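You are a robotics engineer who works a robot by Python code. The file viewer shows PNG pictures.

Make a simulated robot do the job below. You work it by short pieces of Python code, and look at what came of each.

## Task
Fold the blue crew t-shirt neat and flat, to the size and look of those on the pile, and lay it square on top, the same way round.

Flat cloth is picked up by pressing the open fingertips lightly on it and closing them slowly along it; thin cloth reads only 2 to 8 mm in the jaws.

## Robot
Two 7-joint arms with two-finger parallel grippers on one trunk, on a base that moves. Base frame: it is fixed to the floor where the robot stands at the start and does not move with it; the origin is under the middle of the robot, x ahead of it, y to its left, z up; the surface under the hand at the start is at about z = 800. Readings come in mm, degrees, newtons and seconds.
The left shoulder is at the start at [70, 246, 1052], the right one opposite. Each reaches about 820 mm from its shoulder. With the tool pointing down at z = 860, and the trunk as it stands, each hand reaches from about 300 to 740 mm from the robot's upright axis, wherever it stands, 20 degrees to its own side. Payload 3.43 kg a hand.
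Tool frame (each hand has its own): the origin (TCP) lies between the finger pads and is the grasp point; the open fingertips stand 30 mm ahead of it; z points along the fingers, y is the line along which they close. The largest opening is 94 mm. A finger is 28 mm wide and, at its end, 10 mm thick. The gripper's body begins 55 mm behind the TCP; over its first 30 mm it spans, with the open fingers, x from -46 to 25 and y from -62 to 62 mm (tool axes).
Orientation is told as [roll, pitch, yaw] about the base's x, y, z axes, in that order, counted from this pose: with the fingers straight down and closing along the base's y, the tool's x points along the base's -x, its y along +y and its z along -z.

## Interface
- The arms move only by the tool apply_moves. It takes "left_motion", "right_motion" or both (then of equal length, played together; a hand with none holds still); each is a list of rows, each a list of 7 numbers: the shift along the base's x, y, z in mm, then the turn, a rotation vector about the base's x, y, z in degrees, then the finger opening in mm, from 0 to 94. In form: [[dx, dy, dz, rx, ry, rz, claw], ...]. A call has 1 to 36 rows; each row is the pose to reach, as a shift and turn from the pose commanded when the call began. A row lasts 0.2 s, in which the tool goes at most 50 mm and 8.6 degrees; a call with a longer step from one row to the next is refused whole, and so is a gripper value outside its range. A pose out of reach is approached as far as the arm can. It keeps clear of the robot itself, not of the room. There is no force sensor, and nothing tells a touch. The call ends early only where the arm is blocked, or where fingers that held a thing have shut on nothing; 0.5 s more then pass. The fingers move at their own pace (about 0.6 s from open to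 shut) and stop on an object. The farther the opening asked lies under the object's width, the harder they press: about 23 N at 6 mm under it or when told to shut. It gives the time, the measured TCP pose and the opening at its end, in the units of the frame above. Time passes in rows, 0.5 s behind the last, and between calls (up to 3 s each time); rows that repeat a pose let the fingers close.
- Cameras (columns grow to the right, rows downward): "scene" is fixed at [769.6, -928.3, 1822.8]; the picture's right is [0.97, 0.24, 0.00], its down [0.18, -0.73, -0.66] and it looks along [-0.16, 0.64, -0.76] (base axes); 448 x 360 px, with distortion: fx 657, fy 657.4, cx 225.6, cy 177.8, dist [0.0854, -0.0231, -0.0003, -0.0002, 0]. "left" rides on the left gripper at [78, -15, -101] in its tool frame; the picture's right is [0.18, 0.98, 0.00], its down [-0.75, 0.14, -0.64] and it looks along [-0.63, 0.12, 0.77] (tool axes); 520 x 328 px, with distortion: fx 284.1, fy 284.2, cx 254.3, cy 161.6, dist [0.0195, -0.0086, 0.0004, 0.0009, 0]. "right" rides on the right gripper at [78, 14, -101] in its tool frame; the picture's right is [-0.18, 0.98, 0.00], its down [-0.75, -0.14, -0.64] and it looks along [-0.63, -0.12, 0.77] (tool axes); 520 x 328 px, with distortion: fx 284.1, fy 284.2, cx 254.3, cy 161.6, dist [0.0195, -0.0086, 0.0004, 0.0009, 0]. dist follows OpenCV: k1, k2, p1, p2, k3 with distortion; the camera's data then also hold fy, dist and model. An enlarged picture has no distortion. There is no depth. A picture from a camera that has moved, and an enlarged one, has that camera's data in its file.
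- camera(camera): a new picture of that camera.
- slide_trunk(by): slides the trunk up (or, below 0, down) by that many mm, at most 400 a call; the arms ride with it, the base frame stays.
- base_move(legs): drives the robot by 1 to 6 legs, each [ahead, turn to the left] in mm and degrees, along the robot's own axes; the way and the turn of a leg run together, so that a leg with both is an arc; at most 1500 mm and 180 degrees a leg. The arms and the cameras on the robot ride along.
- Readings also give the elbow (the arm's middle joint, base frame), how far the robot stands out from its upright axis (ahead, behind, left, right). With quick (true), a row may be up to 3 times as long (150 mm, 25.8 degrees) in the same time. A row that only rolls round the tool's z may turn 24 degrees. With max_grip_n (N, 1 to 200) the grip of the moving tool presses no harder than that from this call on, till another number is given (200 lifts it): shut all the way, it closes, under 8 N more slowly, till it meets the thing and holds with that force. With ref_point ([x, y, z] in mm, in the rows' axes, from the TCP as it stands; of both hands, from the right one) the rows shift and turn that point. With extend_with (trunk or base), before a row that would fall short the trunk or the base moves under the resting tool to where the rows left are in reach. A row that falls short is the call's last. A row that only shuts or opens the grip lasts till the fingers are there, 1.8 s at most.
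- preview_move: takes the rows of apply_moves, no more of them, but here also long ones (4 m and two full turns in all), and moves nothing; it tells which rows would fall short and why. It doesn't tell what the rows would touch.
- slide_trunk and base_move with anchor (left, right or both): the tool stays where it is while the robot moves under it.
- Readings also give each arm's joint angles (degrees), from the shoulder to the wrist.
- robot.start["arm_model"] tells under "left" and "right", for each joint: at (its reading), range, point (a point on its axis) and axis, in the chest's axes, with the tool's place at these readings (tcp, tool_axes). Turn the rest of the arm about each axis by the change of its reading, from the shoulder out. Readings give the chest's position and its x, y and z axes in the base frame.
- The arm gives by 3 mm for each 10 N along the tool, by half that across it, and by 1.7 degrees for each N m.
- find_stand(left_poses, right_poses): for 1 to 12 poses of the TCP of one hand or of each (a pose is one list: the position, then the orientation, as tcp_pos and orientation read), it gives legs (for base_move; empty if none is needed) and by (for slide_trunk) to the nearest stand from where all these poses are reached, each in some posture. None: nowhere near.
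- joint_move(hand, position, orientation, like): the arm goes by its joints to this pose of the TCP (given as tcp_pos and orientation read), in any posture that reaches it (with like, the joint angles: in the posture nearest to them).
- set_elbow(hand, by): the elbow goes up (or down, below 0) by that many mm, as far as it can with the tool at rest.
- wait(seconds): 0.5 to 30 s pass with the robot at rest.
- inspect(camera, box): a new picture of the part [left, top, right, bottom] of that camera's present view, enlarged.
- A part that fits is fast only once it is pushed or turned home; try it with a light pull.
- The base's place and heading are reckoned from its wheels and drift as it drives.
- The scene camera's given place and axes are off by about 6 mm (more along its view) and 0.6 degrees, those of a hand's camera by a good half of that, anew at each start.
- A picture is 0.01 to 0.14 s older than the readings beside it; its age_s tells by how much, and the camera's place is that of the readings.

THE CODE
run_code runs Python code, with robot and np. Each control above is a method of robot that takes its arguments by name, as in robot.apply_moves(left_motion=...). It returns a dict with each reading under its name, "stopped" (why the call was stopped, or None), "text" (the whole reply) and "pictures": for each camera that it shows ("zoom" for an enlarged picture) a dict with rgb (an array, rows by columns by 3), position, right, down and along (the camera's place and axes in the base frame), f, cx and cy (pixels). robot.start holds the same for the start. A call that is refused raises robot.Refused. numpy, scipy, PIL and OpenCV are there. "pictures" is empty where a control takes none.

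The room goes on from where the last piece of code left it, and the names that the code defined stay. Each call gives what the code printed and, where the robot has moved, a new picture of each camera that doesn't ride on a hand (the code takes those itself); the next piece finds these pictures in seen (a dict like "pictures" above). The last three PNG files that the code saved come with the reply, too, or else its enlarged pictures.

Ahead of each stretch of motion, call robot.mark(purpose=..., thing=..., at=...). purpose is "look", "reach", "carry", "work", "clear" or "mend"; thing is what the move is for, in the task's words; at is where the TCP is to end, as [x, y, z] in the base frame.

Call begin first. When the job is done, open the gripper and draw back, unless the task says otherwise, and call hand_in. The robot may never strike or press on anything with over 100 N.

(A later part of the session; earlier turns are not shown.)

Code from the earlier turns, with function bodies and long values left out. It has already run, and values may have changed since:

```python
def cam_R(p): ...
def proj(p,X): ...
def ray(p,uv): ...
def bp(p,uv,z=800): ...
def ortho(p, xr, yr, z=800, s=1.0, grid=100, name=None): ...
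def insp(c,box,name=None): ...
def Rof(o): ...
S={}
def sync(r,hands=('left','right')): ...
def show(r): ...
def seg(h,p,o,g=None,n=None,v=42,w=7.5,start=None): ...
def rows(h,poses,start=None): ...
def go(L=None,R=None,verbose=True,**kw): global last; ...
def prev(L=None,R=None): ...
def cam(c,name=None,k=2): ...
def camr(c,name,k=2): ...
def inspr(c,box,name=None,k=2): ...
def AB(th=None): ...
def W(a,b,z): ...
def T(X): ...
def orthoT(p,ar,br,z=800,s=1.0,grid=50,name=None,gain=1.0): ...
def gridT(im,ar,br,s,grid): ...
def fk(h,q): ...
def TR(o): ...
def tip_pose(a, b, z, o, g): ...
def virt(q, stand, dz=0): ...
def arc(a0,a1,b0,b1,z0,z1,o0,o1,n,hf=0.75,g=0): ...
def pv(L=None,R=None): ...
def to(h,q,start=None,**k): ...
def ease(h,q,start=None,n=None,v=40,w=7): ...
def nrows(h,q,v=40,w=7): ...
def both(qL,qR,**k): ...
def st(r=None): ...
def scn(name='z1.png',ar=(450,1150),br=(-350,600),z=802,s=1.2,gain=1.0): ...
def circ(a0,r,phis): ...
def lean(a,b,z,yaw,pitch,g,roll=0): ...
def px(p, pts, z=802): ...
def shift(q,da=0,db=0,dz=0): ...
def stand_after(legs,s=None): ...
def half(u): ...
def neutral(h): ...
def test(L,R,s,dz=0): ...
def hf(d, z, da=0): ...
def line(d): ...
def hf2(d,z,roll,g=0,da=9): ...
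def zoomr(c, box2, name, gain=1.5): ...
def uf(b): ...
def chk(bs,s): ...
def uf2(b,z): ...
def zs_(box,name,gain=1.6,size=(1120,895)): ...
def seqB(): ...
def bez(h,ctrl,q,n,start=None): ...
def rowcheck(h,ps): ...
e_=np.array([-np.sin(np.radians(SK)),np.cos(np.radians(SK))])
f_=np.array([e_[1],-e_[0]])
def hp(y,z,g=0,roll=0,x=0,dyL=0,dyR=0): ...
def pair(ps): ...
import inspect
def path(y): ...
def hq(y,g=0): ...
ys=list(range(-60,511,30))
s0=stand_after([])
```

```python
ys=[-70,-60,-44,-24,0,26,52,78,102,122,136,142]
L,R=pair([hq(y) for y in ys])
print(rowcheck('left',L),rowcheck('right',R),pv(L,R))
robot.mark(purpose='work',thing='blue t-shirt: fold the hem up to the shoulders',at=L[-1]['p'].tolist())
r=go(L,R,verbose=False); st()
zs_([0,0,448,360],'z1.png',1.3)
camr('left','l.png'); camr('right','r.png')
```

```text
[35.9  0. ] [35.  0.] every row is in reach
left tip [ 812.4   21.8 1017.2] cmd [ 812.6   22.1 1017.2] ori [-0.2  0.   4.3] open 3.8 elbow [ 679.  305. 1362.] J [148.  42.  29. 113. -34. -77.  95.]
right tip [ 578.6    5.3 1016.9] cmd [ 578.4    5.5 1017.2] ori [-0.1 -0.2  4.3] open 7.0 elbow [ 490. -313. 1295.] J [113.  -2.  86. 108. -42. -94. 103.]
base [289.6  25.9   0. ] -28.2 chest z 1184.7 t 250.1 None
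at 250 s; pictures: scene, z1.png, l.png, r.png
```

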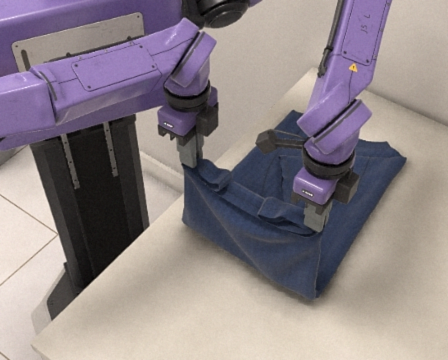

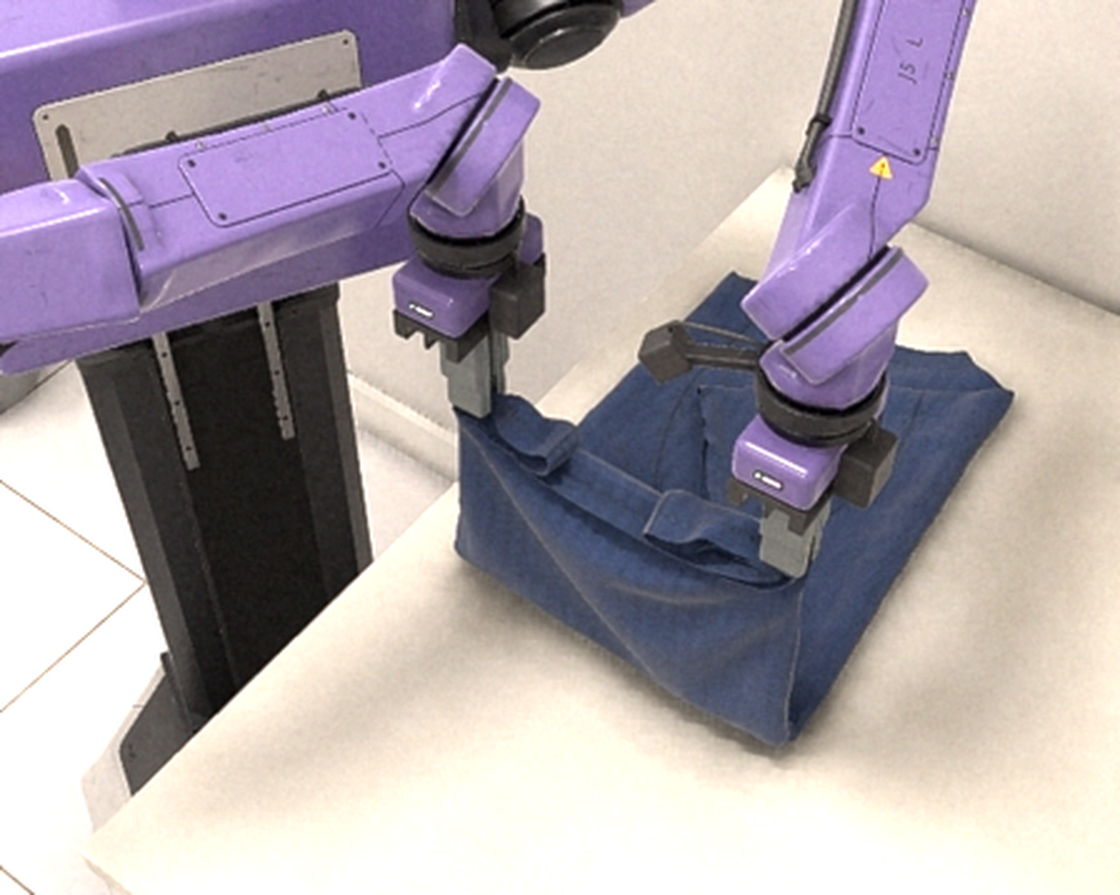

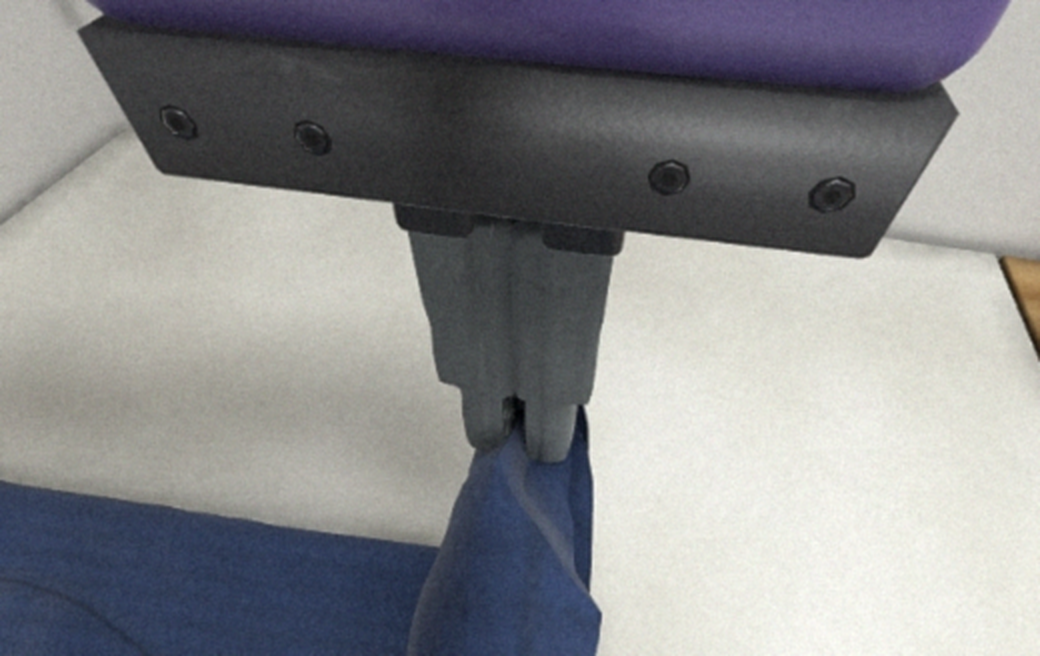

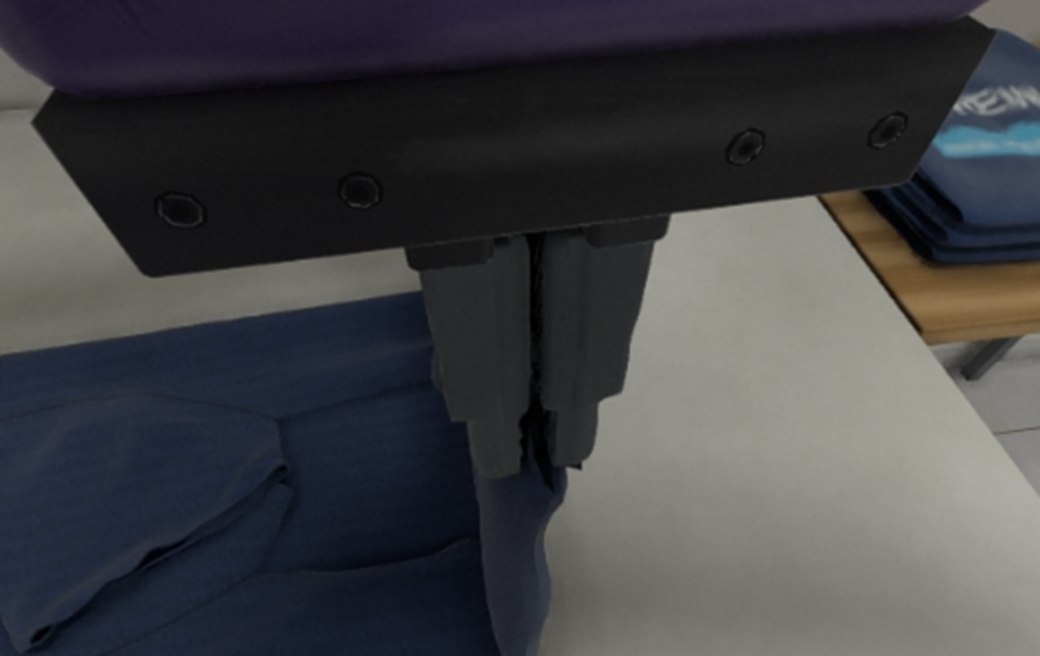

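```python
zs_([165,135,345,305],'z1.png',2.0,size=(1080,1020))
scn('z2.png')
```

```text
at 250 s; pictures: z1.png, z2.png
```

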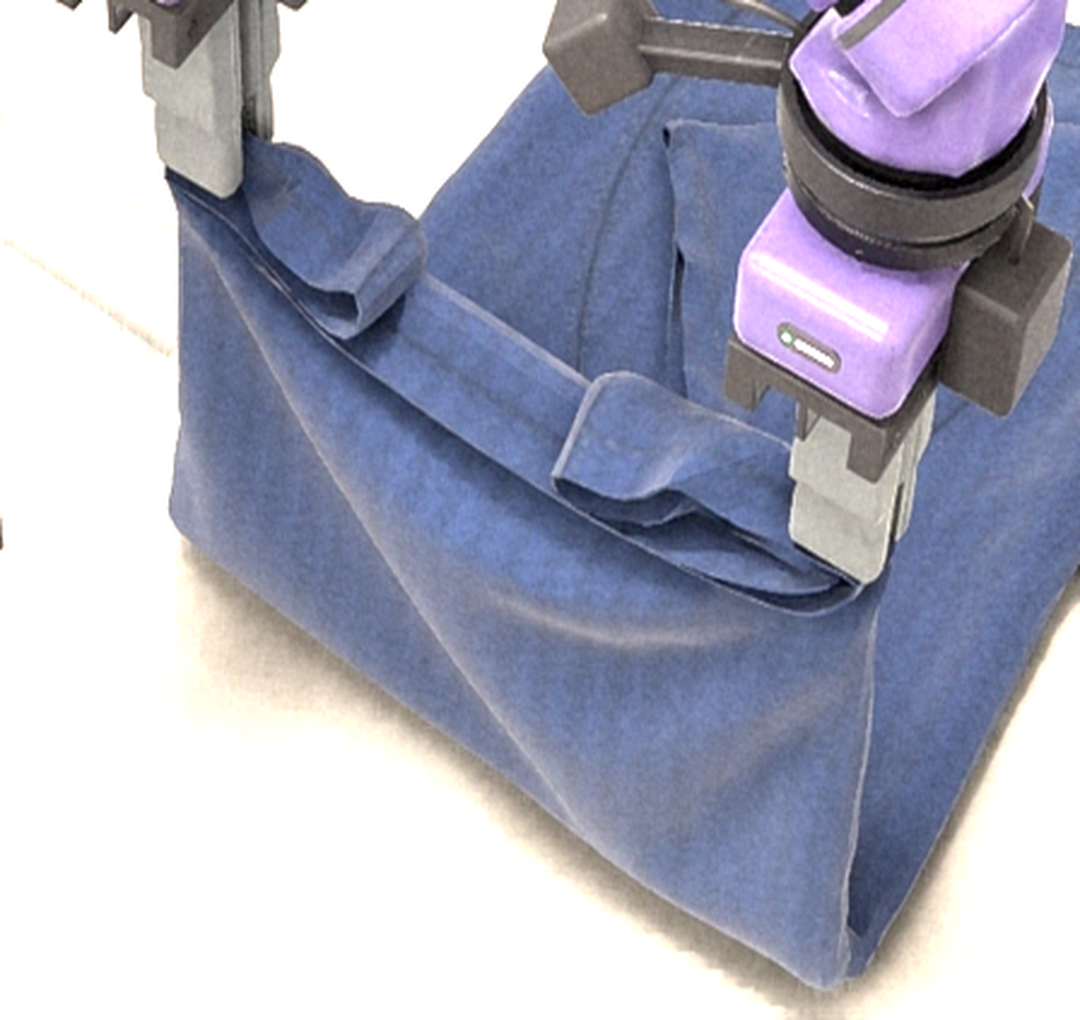

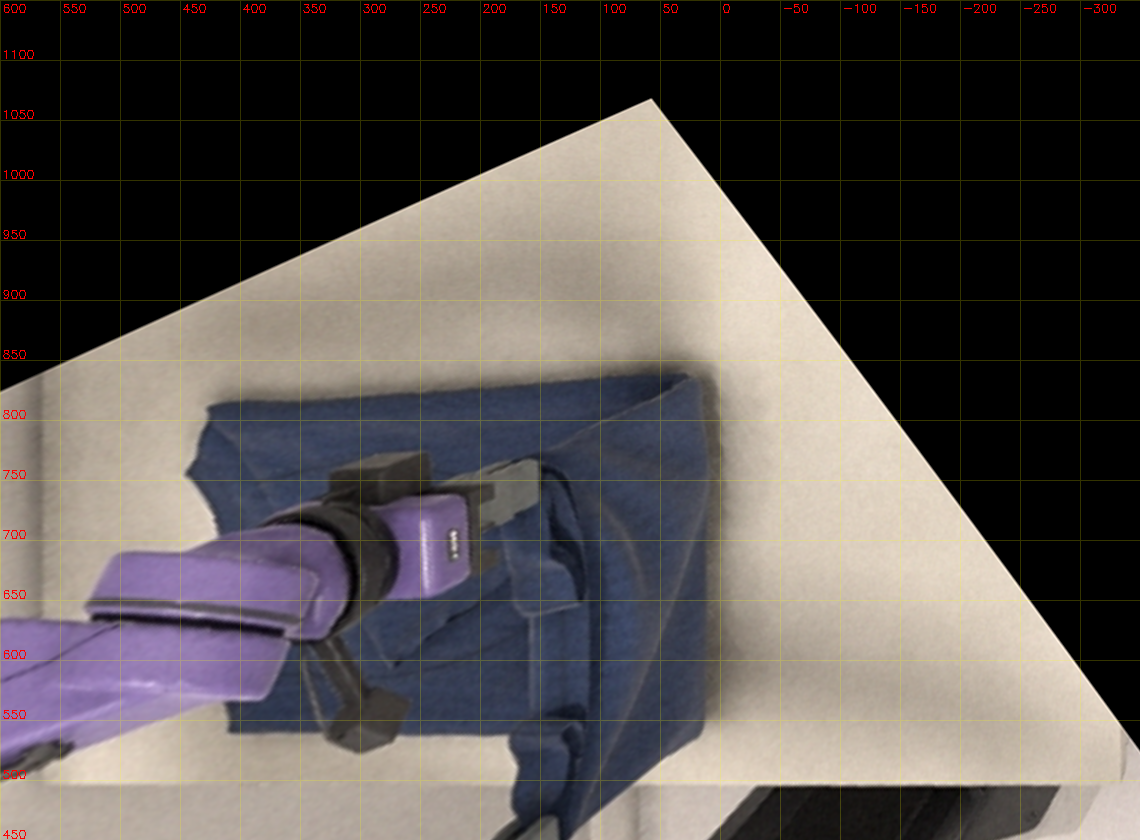

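```python
robot.mark(purpose='work',thing='blue t-shirt: fold the hem up to the shoulders',at=S['left']['p'].tolist())
r=robot.base_move(legs=[[0,25]],anchor='both'); last=r; print(r['stopped']); sync(r); st()
for ys in ([160,190,220,250,280,310,340],):
    L,R=pair([hq(y) for y in ys]); print(pv(L,R))
```

```text
None
left tip [ 812.5   20.6 1016.9] cmd [ 812.5   20.6 1016.9] ori [-0.2  0.2  4. ] open 3.8 elbow [ 620.  276. 1339.] J [126.   9.  52.  83. -24. -81.  84.]
right tip [ 578.5    4.9 1016.8] cmd [ 578.5    4.9 1016.8] ori [ 0.2 -0.1  4.1] open 7.0 elbow [ 588. -323. 1312.] J [119.  23.  79. 128. -42. -89. 119.]
base [293.8  25.8   0. ] -3.0 chest z 1184.3 t 255.1 None
every row is in reach
at 255 s; pictures: scene
```

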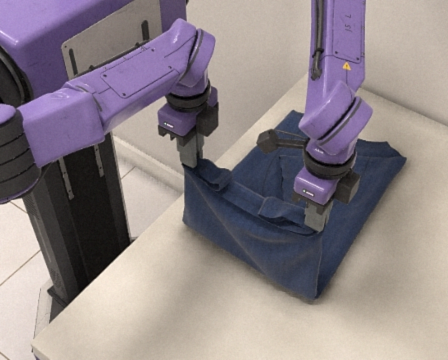

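```python
ys=[148,164,188,214,242,270,298,322,336,342]
L,R=pair([hq(y) for y in ys])
print([round(path(y)) for y in ys],rowcheck('left',L),rowcheck('right',R),pv(L,R))
robot.mark(purpose='work',thing='blue t-shirt: fold the hem up to the shoulders',at=L[-1]['p'].tolist())
r=go(L,R,verbose=False); st()
zs_([150,60,448,330],'z1.png',1.5,size=(1080,980))
p=scn('z2.png')
for legs in ([[0,20]],[[0,25]],[[0,30]],[[-20,30]]):
    s=stand_after(legs)
    L,R=pair([hq(y) for y in [342,380,420,460,509]]+[hp(560,812,dyR=-13),hp(590,812,dyR=-13),hp(590,880,dyR=-13)])
    print(s,test(L,R,s))
```

```text
[1023, 1038, 1061, 1080, 1080, 1066, 1038, 1014, 1000, 994] [39.6  0.3] [38.7  0.2] every row is in reach
left tip [797.3 221.3 993.8] cmd [798.  221.6 994. ] ori [-0.2  0.3  4. ] open 3.8 elbow [ 564.  434. 1330.] J [135.  41.  40. 105. -38. -80.  73.]
right tip [563.6 196.3 993.6] cmd [564.4 196.  994. ] ori [ 0.  -0.1  4.1] open 7.0 elbow [ 593. -126. 1302.] J [117. -17.  80.  93. -39. -86. 121.]
base [293.8  25.8   0. ] -3.0 chest z 1183.4 t 257.8 None
(np.float64(293.8), np.float64(25.8), 17.0) r 6, 7, 8, 9 the arm would meet the robot 36.0
(np.float64(293.8), np.float64(25.8), 22.0) r 7, 8, 9 the arm would meet the robot 53.0
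(np.float64(293.8), np.float64(25.8), 27.0) r 7, 8, 9 the arm would meet the robot 24.0
(np.float64(274.4), np.float64(21.7), 27.0) r 7, 8, 9 the arm would meet the robot 25.0
at 258 s; pictures: scene, z1.png, z2.png
```

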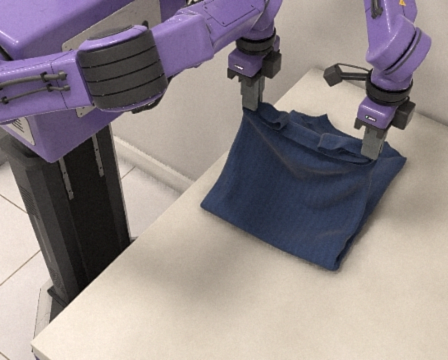

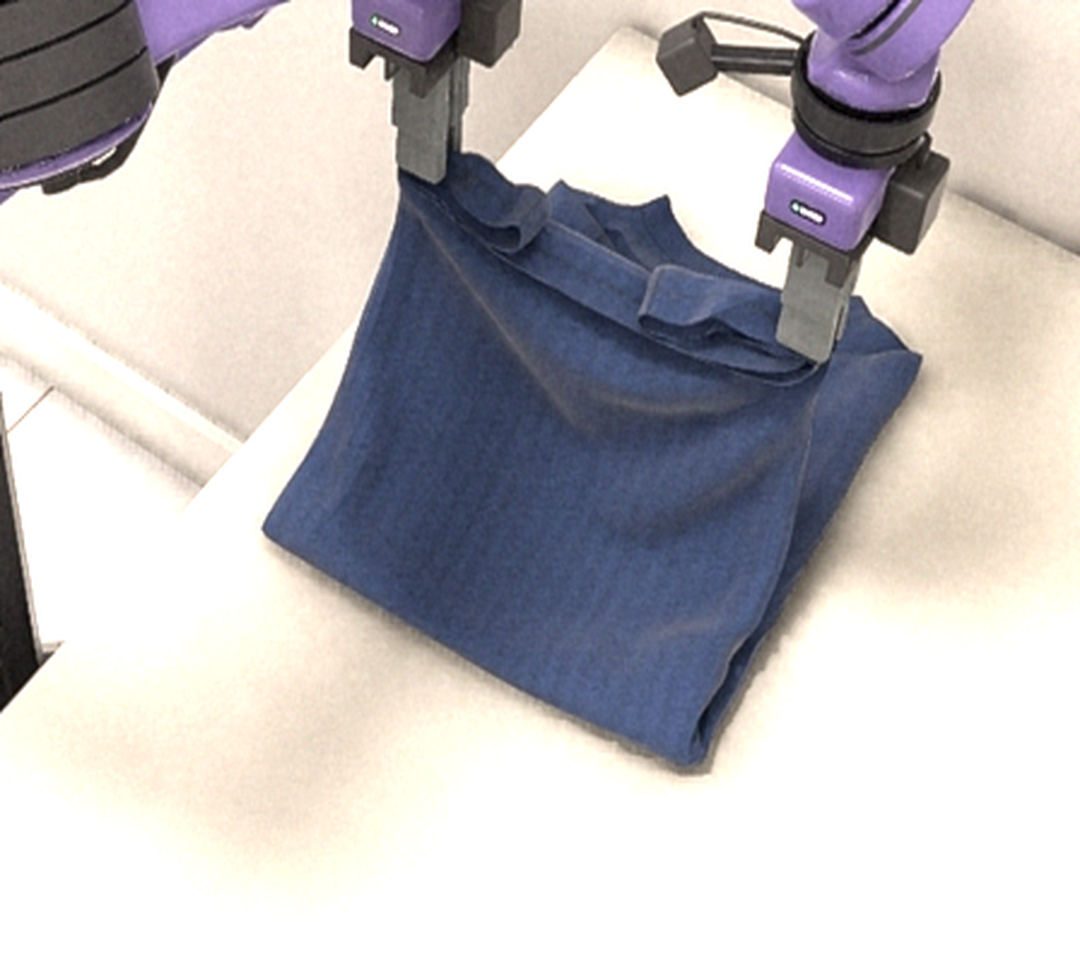

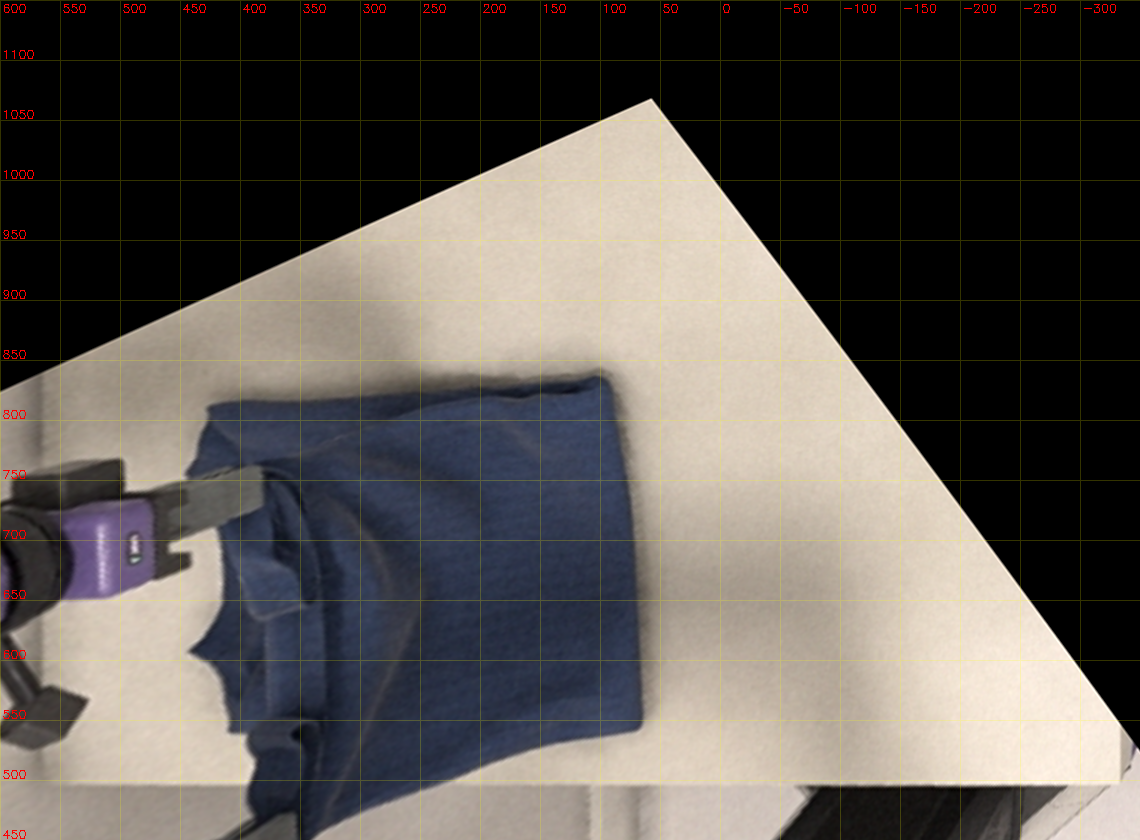

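```python
orthoT(p,(480,880),(100,360),z=994,s=2.5,grid=20,name='z2.png',gain=1.3)
for legs in ([[0,35]],[[0,40]],[[0,45]],[[-30,35]],[[-30,42]],[[-60,8],[60,28]],[[-70,5],[0,28],[60,0]]):
    s=stand_after(legs)
    L,R=pair([hq(y) for y in [342,380,420,460,509]]+[hp(560,812,dyR=-13),hp(590,812,dyR=-13,roll=15),hp(590,880,dyR=-13,roll=15)])
    print(legs,s,test(L,R,s))
```

```text
[[0, 35]] (np.float64(293.8), np.float64(25.8), 32.0) ok
[[0, 40]] (np.float64(293.8), np.float64(25.8), 37.0) l 7 the arm would meet the other 18.0 | r 7 the arm would meet the other 41.0
[[0, 45]] (np.float64(293.8), np.float64(25.8), 42.0) l 2, 3, 4, 5, 6, 7, 8, 9 joint 2 at its end (1 is at  25.0 | r 7 the arm would meet the other 44.0
[[-30, 35]] (np.float64(265.2), np.float64(18.4), 32.0) l 6, 7, 8 the arm would meet the other 20.0 | r 7 the arm would meet the other 34.0
[[-30, 42]] (np.float64(265.9), np.float64(16.8), 39.0) l 2, 3, 4, 5, 6, 7, 8, 9 the arm would meet the robot 31.0 | r 3, 4, 5 the arm would meet the other 25.0
[[-60, 8], [60, 28]] (np.float64(290.0), np.float64(44.1), 33.0) ok
[[-70, 5], [0, 28], [60, 0]] (np.float64(275.7), np.float64(56.4), 30.0) ok
at 258 s; pictures: scene, z2.png
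```

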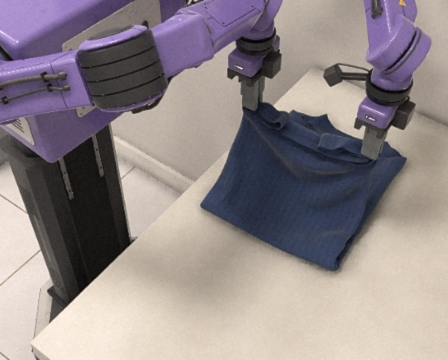

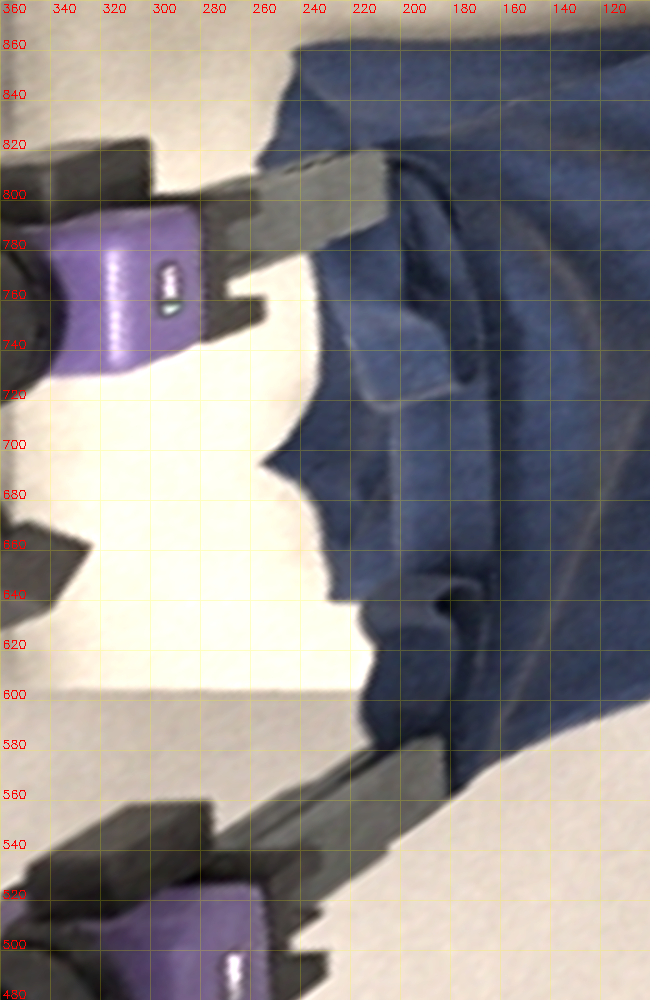

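```python
r=robot.base_move(legs=[[-55,8],[55,25]],anchor='both'); last=r; print(r['stopped']); sync(r); st()
L,R=pair([hq(y) for y in [342,380,420,460,509]]+[hp(560,812,dyR=-13),hp(590,812,dyR=-13,roll=15),hp(590,880,dyR=-13,roll=15)])
print(pv(L,R))
p=scn('z1.png')
orthoT(p,(480,880),(100,360),z=994,s=2.5,grid=20,name='z2.png',gain=1.3)
```

```text
None
left tip [799.1 217.1 993.7] cmd [799.1 217.1 993.7] ori [0.1 0.  3.7] open 4.1 elbow [ 497.  351. 1276.] J [112. -11.  60.  57. -26. -91.  59.]
right tip [565.7 193.1 993.5] cmd [565.7 193.1 993.5] ori [-0.1  0.   3.9] open 7.0 elbow [ 707.  -82. 1342.] J [126.  19.  68. 124. -43. -77. 140.]
base [286.4  42.5   0. ] 29.4 chest z 1184.3 t 264.3 None
every row is in reach
at 264 s; pictures: scene, z1.png, z2.png
```

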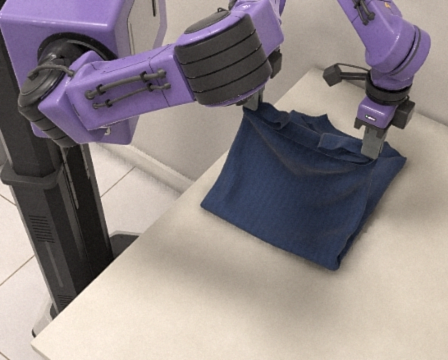

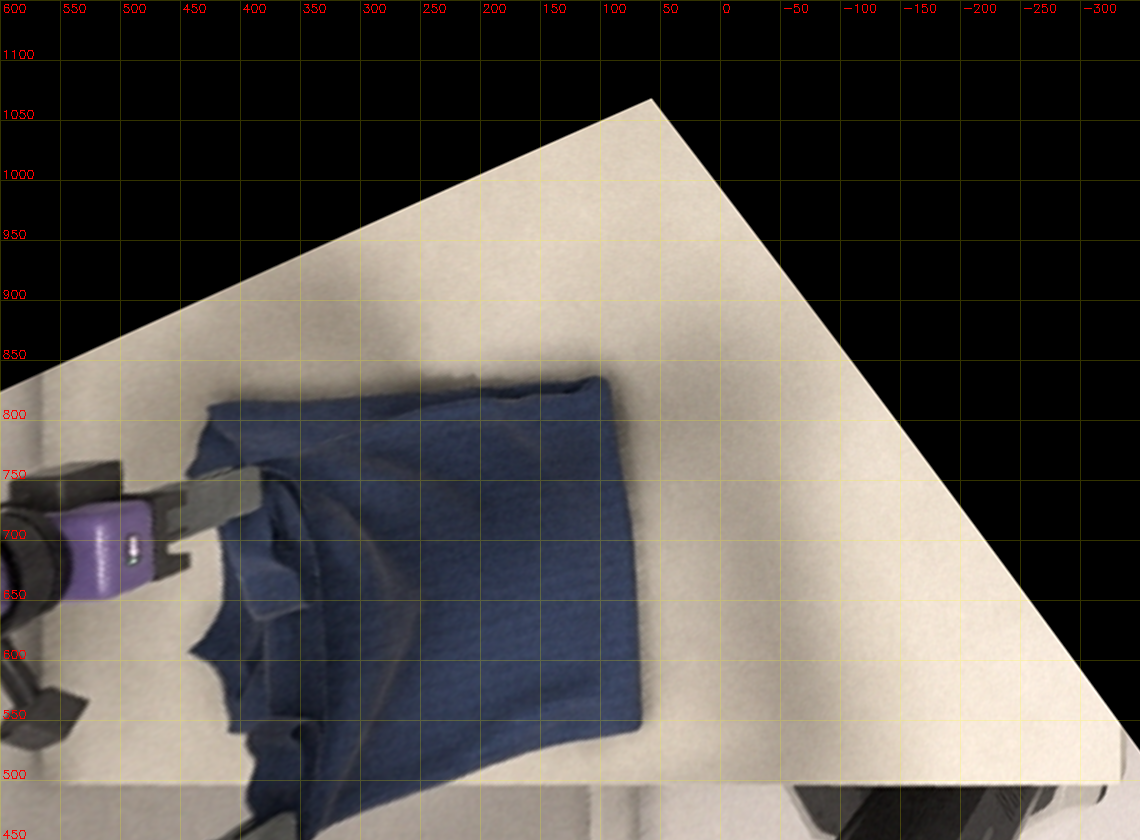

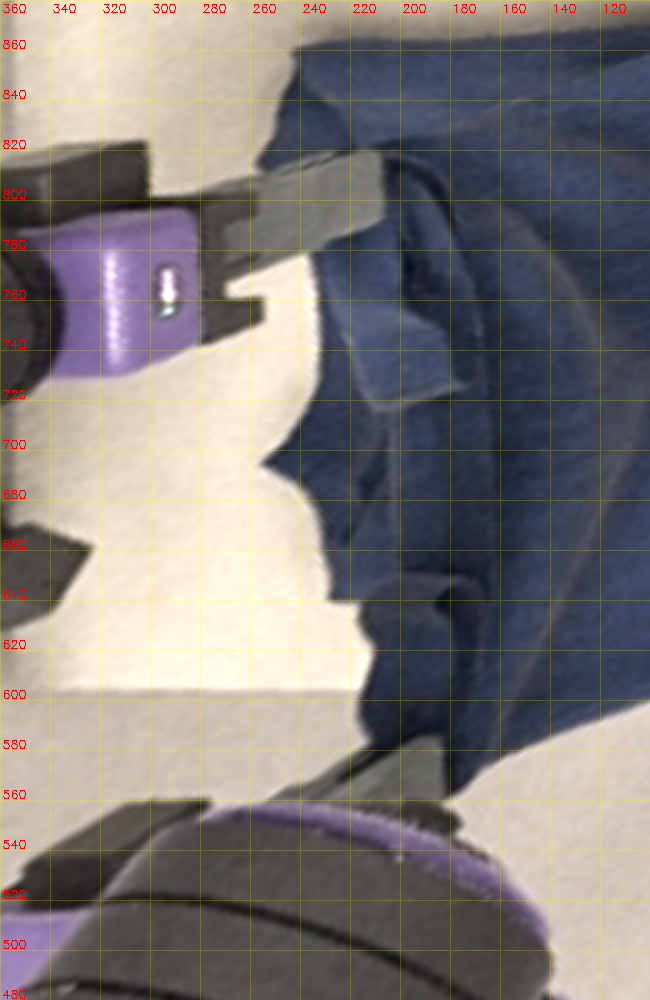

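```python
pts=[(346,989),(360,974),(382,951),(406,926),(430,900),(452,876),(470,856),(484,840),(492,831),(495,828)]
L,R=pair([hp(y,z,dyR=-6-6*(y-342)/153,x=1) for y,z in pts])
print(rowcheck('left',L),rowcheck('right',R),pv(L,R))
robot.mark(purpose='work',thing='blue t-shirt: lay the hem on the shoulders',at=L[-1]['p'].tolist())
r=go(L,R,verbose=False); st()
zs_([190,70,430,290],'z1.png',1.6,size=(1080,990))
pl=camr('left','l.png'); pr=camr('right','r.png')
```

```text
[35.4  0.5] [34.8  0.3] every row is in reach
left tip [787.8 374.6 828.3] cmd [787.7 374.2 828. ] ori [0.  0.  4.2] open 4.1 elbow [ 487.  423. 1190.] J [ 95.   2.  51.  55. -41. -74.  39.]
right tip [554.9 342.5 828. ] cmd [554.6 342.3 828. ] ori [-0.1  0.   4.4] open 7.0 elbow [ 668.   73. 1212.] J [ 99. -12.  59.  83. -56. -70. 133.]
base [286.4  42.5   0. ] 29.3 chest z 1184.2 t 267.0 None
at 269 s; pictures: scene, z1.png, l.png, r.png
```

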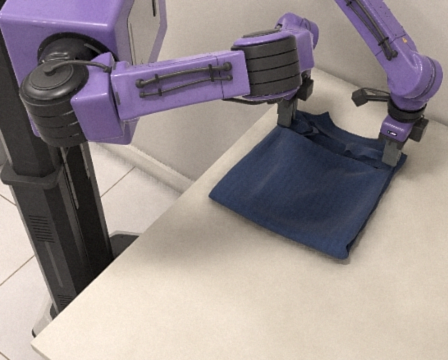

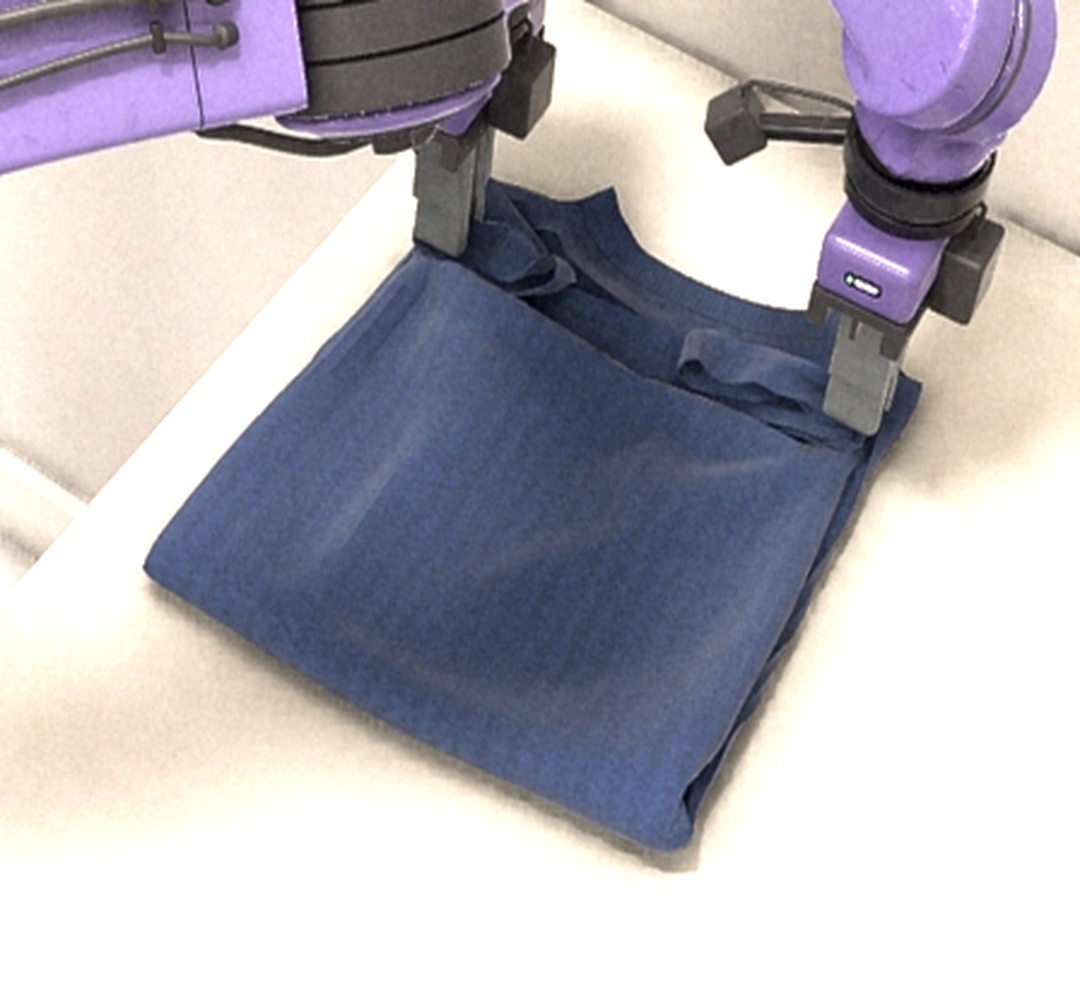

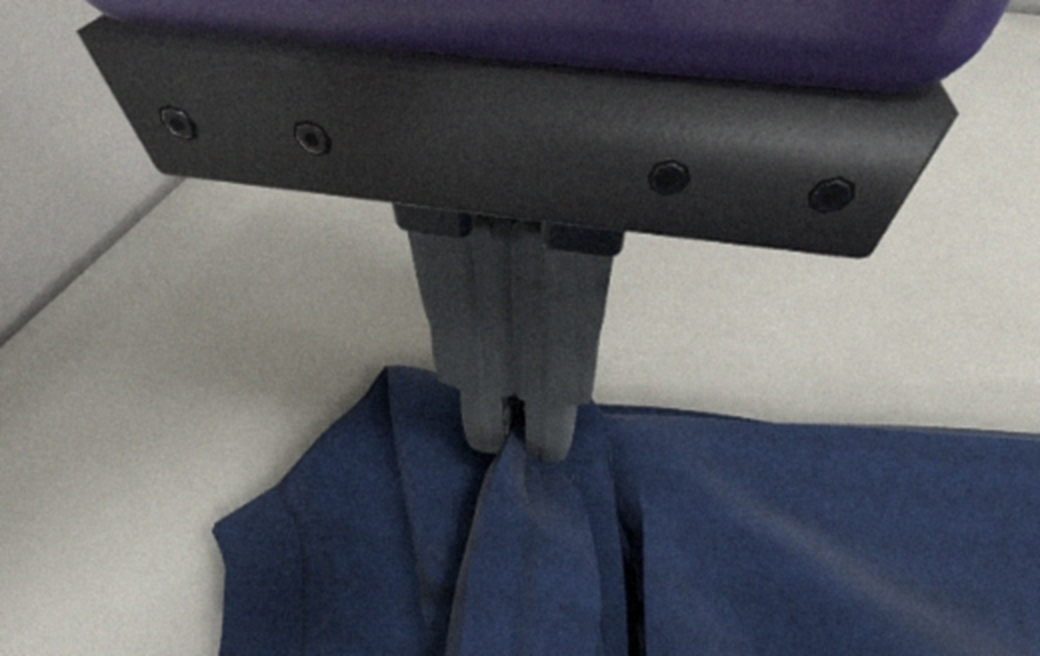

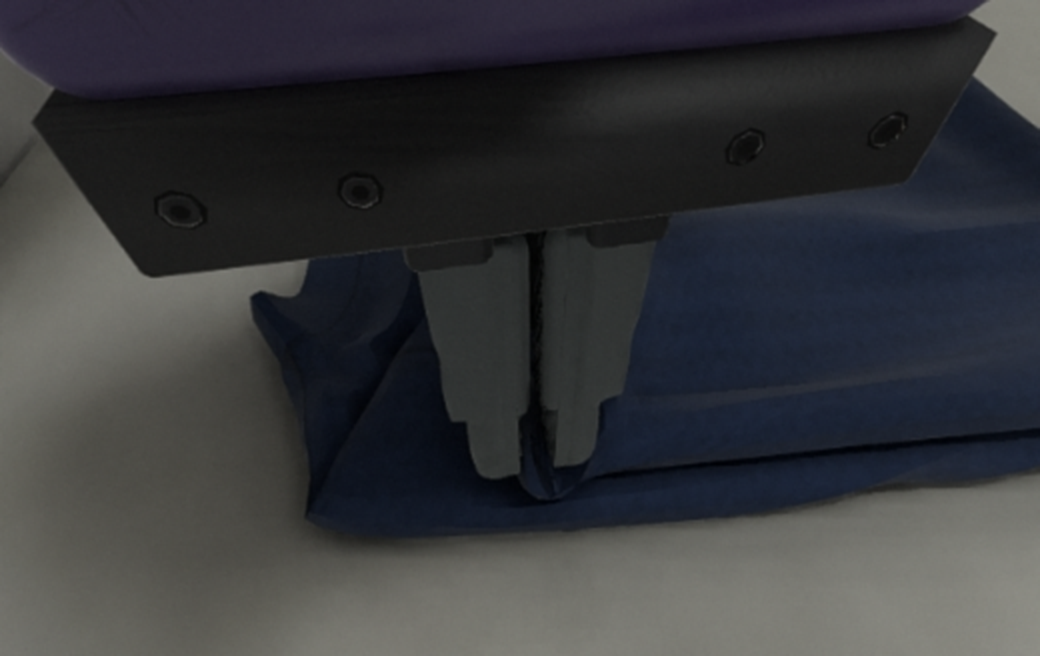

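```python
p=scn('z2.png',ar=(470,880),br=(20,500),z=808,s=2.2,gain=1.5)
zs_([265,100,415,180],'z1.png',2.2,size=(1200,640))
print(px(pl,[(388,368),(214,526)],806), px(pr,[(308,518),(253,296)],806))
```

```text
[[808.4 429.4 806. ]
 [747.  453.2 806. ]] [[543.9 404.7 806. ]
 [631.2 436.5 806. ]]
at 273 s; pictures: z2.png, z1.png
```

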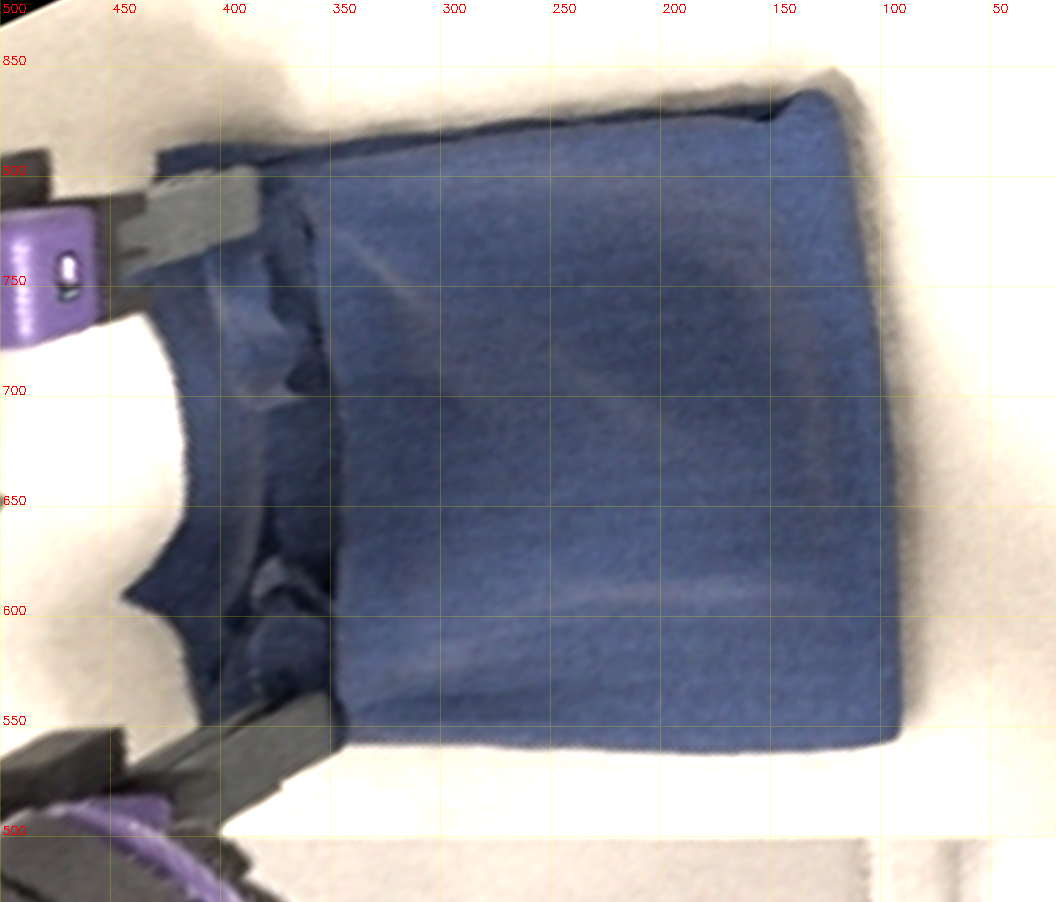

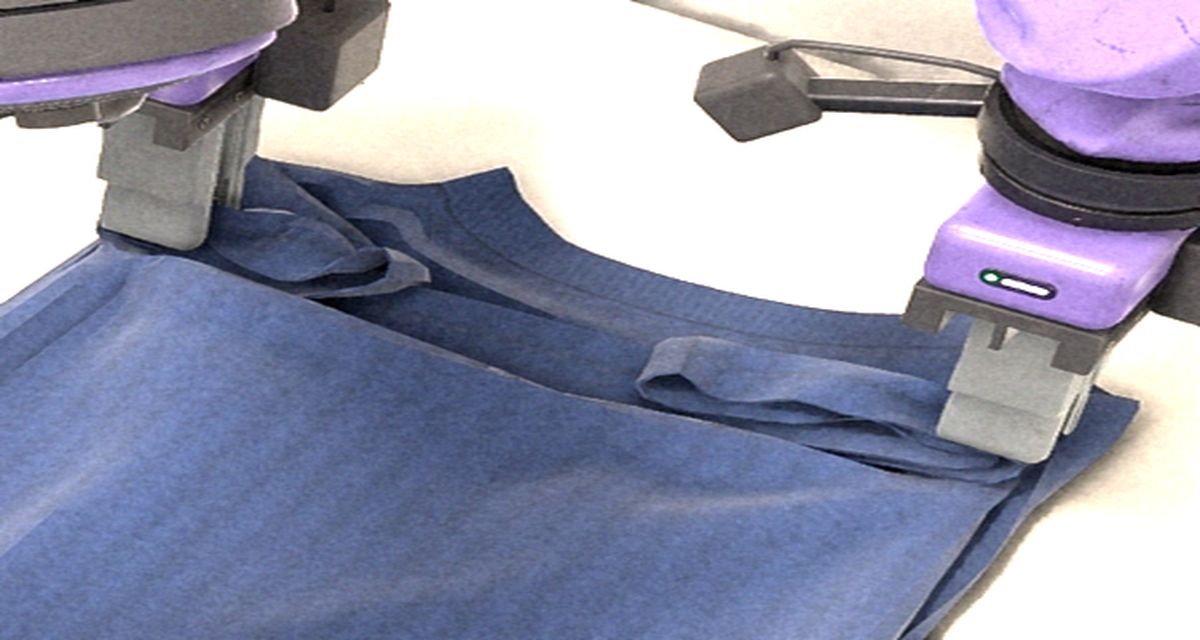

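```python
def fin(uL,zL,gL,uR,zR,gR,roll=0):
    l=hp(495+uL+gL/2,zL,g=gL,x=1,roll=roll)[0]; r_=hp(483+uR+gR/2,zR,g=gR,x=1,roll=roll)[1]
    return l,r_
seq=[(-2,828,14,-3.5,828,16),(-3,832,26,-4,829,28),(-13,835,40,-7,829,40),(-25,831,50,-10,826,50),(-28,823,54,-11,822,54)]
L,R=pair([fin(*s) for s in seq])
print(rowcheck('left',L),rowcheck('right',R),pv(L,R))
robot.mark(purpose='work',thing='blue t-shirt: smooth out the hem',at=L[-1]['p'].tolist())
r=go(L,R,verbose=False); st()
zs_([265,95,420,185],'z1.png',2.2,size=(1200,697))
pl=camr('left','l.png'); pr=camr('right','r.png')
```

```text
[8.1 0. ] [5.6 0. ] every row is in reach
left tip [788.2 373.  823. ] cmd [787.8 373.2 823. ] ori [-0.1  0.   4.3] open 53.9 elbow [ 488.  421. 1187.] J [ 94.   2.  50.  54. -40. -73.  38.]
right tip [553.8 358.  822.3] cmd [553.5 358.2 822. ] ori [-0.2  0.   4. ] open 54.2 elbow [ 657.   82. 1203.] J [ 97. -15.  59.  78. -55. -71. 132.]
base [286.4  42.5   0. ] 29.3 chest z 1184.2 t 277.6 None
at 278 s; pictures: scene, z1.png, l.png, r.png
```

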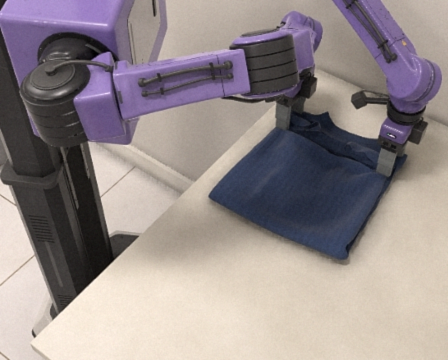

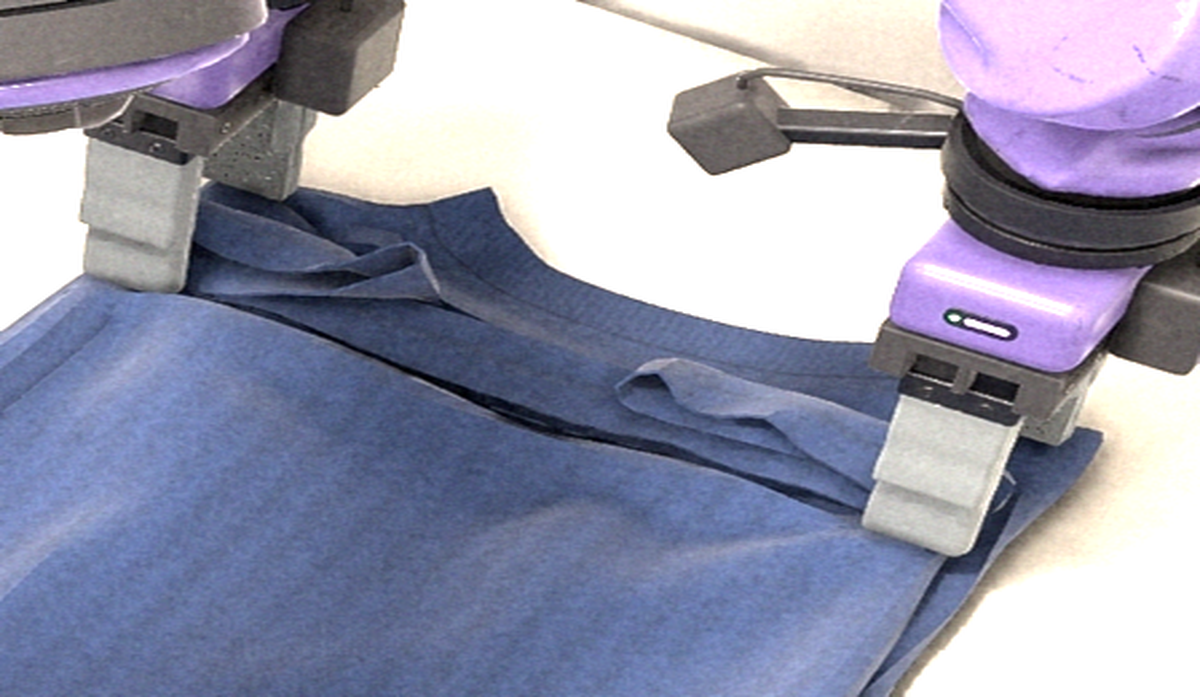

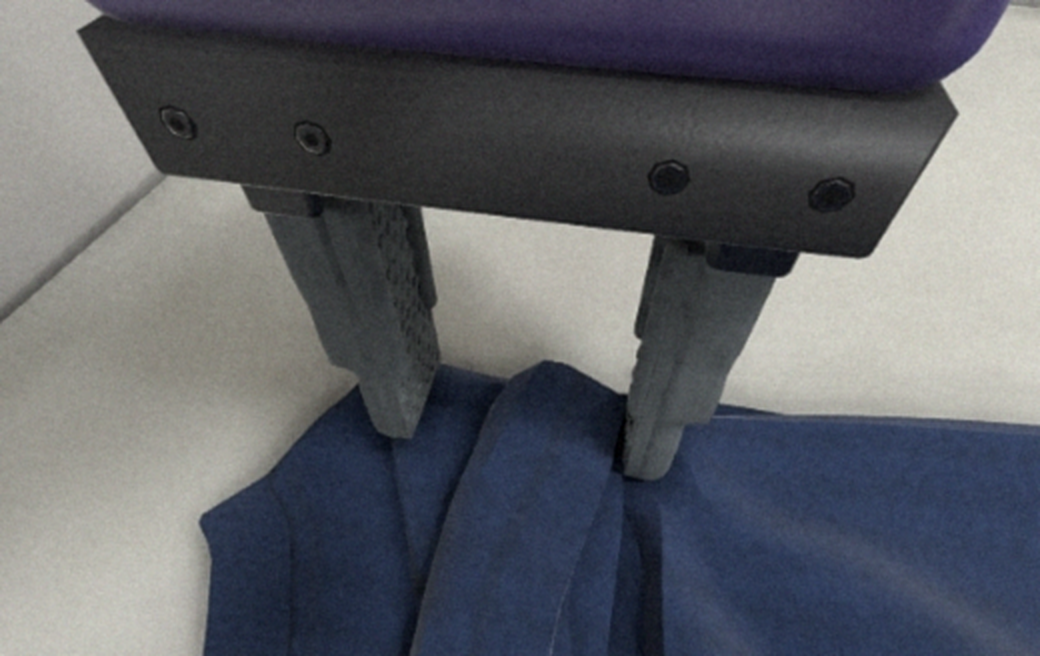

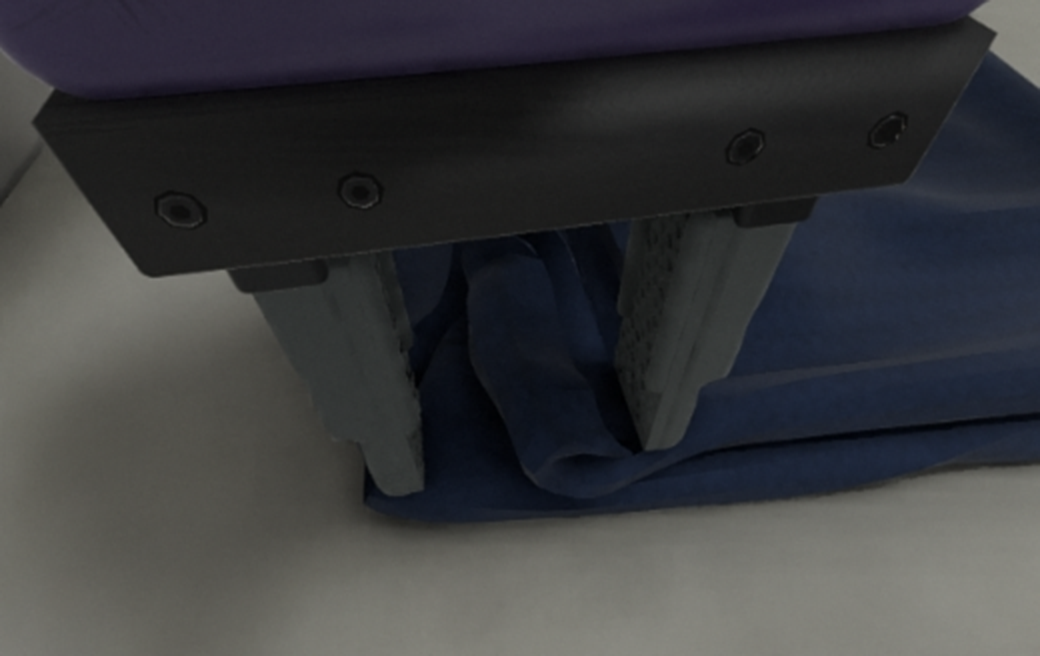

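```python
seq=[(-26,820,54,-9,819,54),(-19,819,54,-2,818,54),(-8,819,54,8,818,54),(4,819,54,19,818,54),(14,819,54,28,818,54),(18,819,54,32,818,54)]
L,R=pair([fin(*s) for s in seq])
print(rowcheck('left',L),rowcheck('right',R),pv(L,R))
r=go(L,R,verbose=False); st()
zs_([255,85,430,205],'z1.png',2.2,size=(1200,823))
pl=camr('left','l.png'); pr=camr('right','r.png')
```

```text
[12.  0.] [11.  0.] every row is in reach
left tip [784.6 419.3 819.6] cmd [784.4 419.1 819. ] ori [-0.1  0.   4.2] open 53.9 elbow [ 479.  437. 1178.] J [ 92.   6.  52.  51. -41. -74.  33.]
right tip [550.4 401.1 818.2] cmd [550.3 401.1 818. ] ori [-0.2  0.   4. ] open 54.2 elbow [ 631.  103. 1168.] J [ 90. -22.  63.  62. -55. -78. 128.]
base [286.4  42.5   0. ] 29.3 chest z 1183.9 t 279.5 None
at 280 s; pictures: scene, z1.png, l.png, r.png
```

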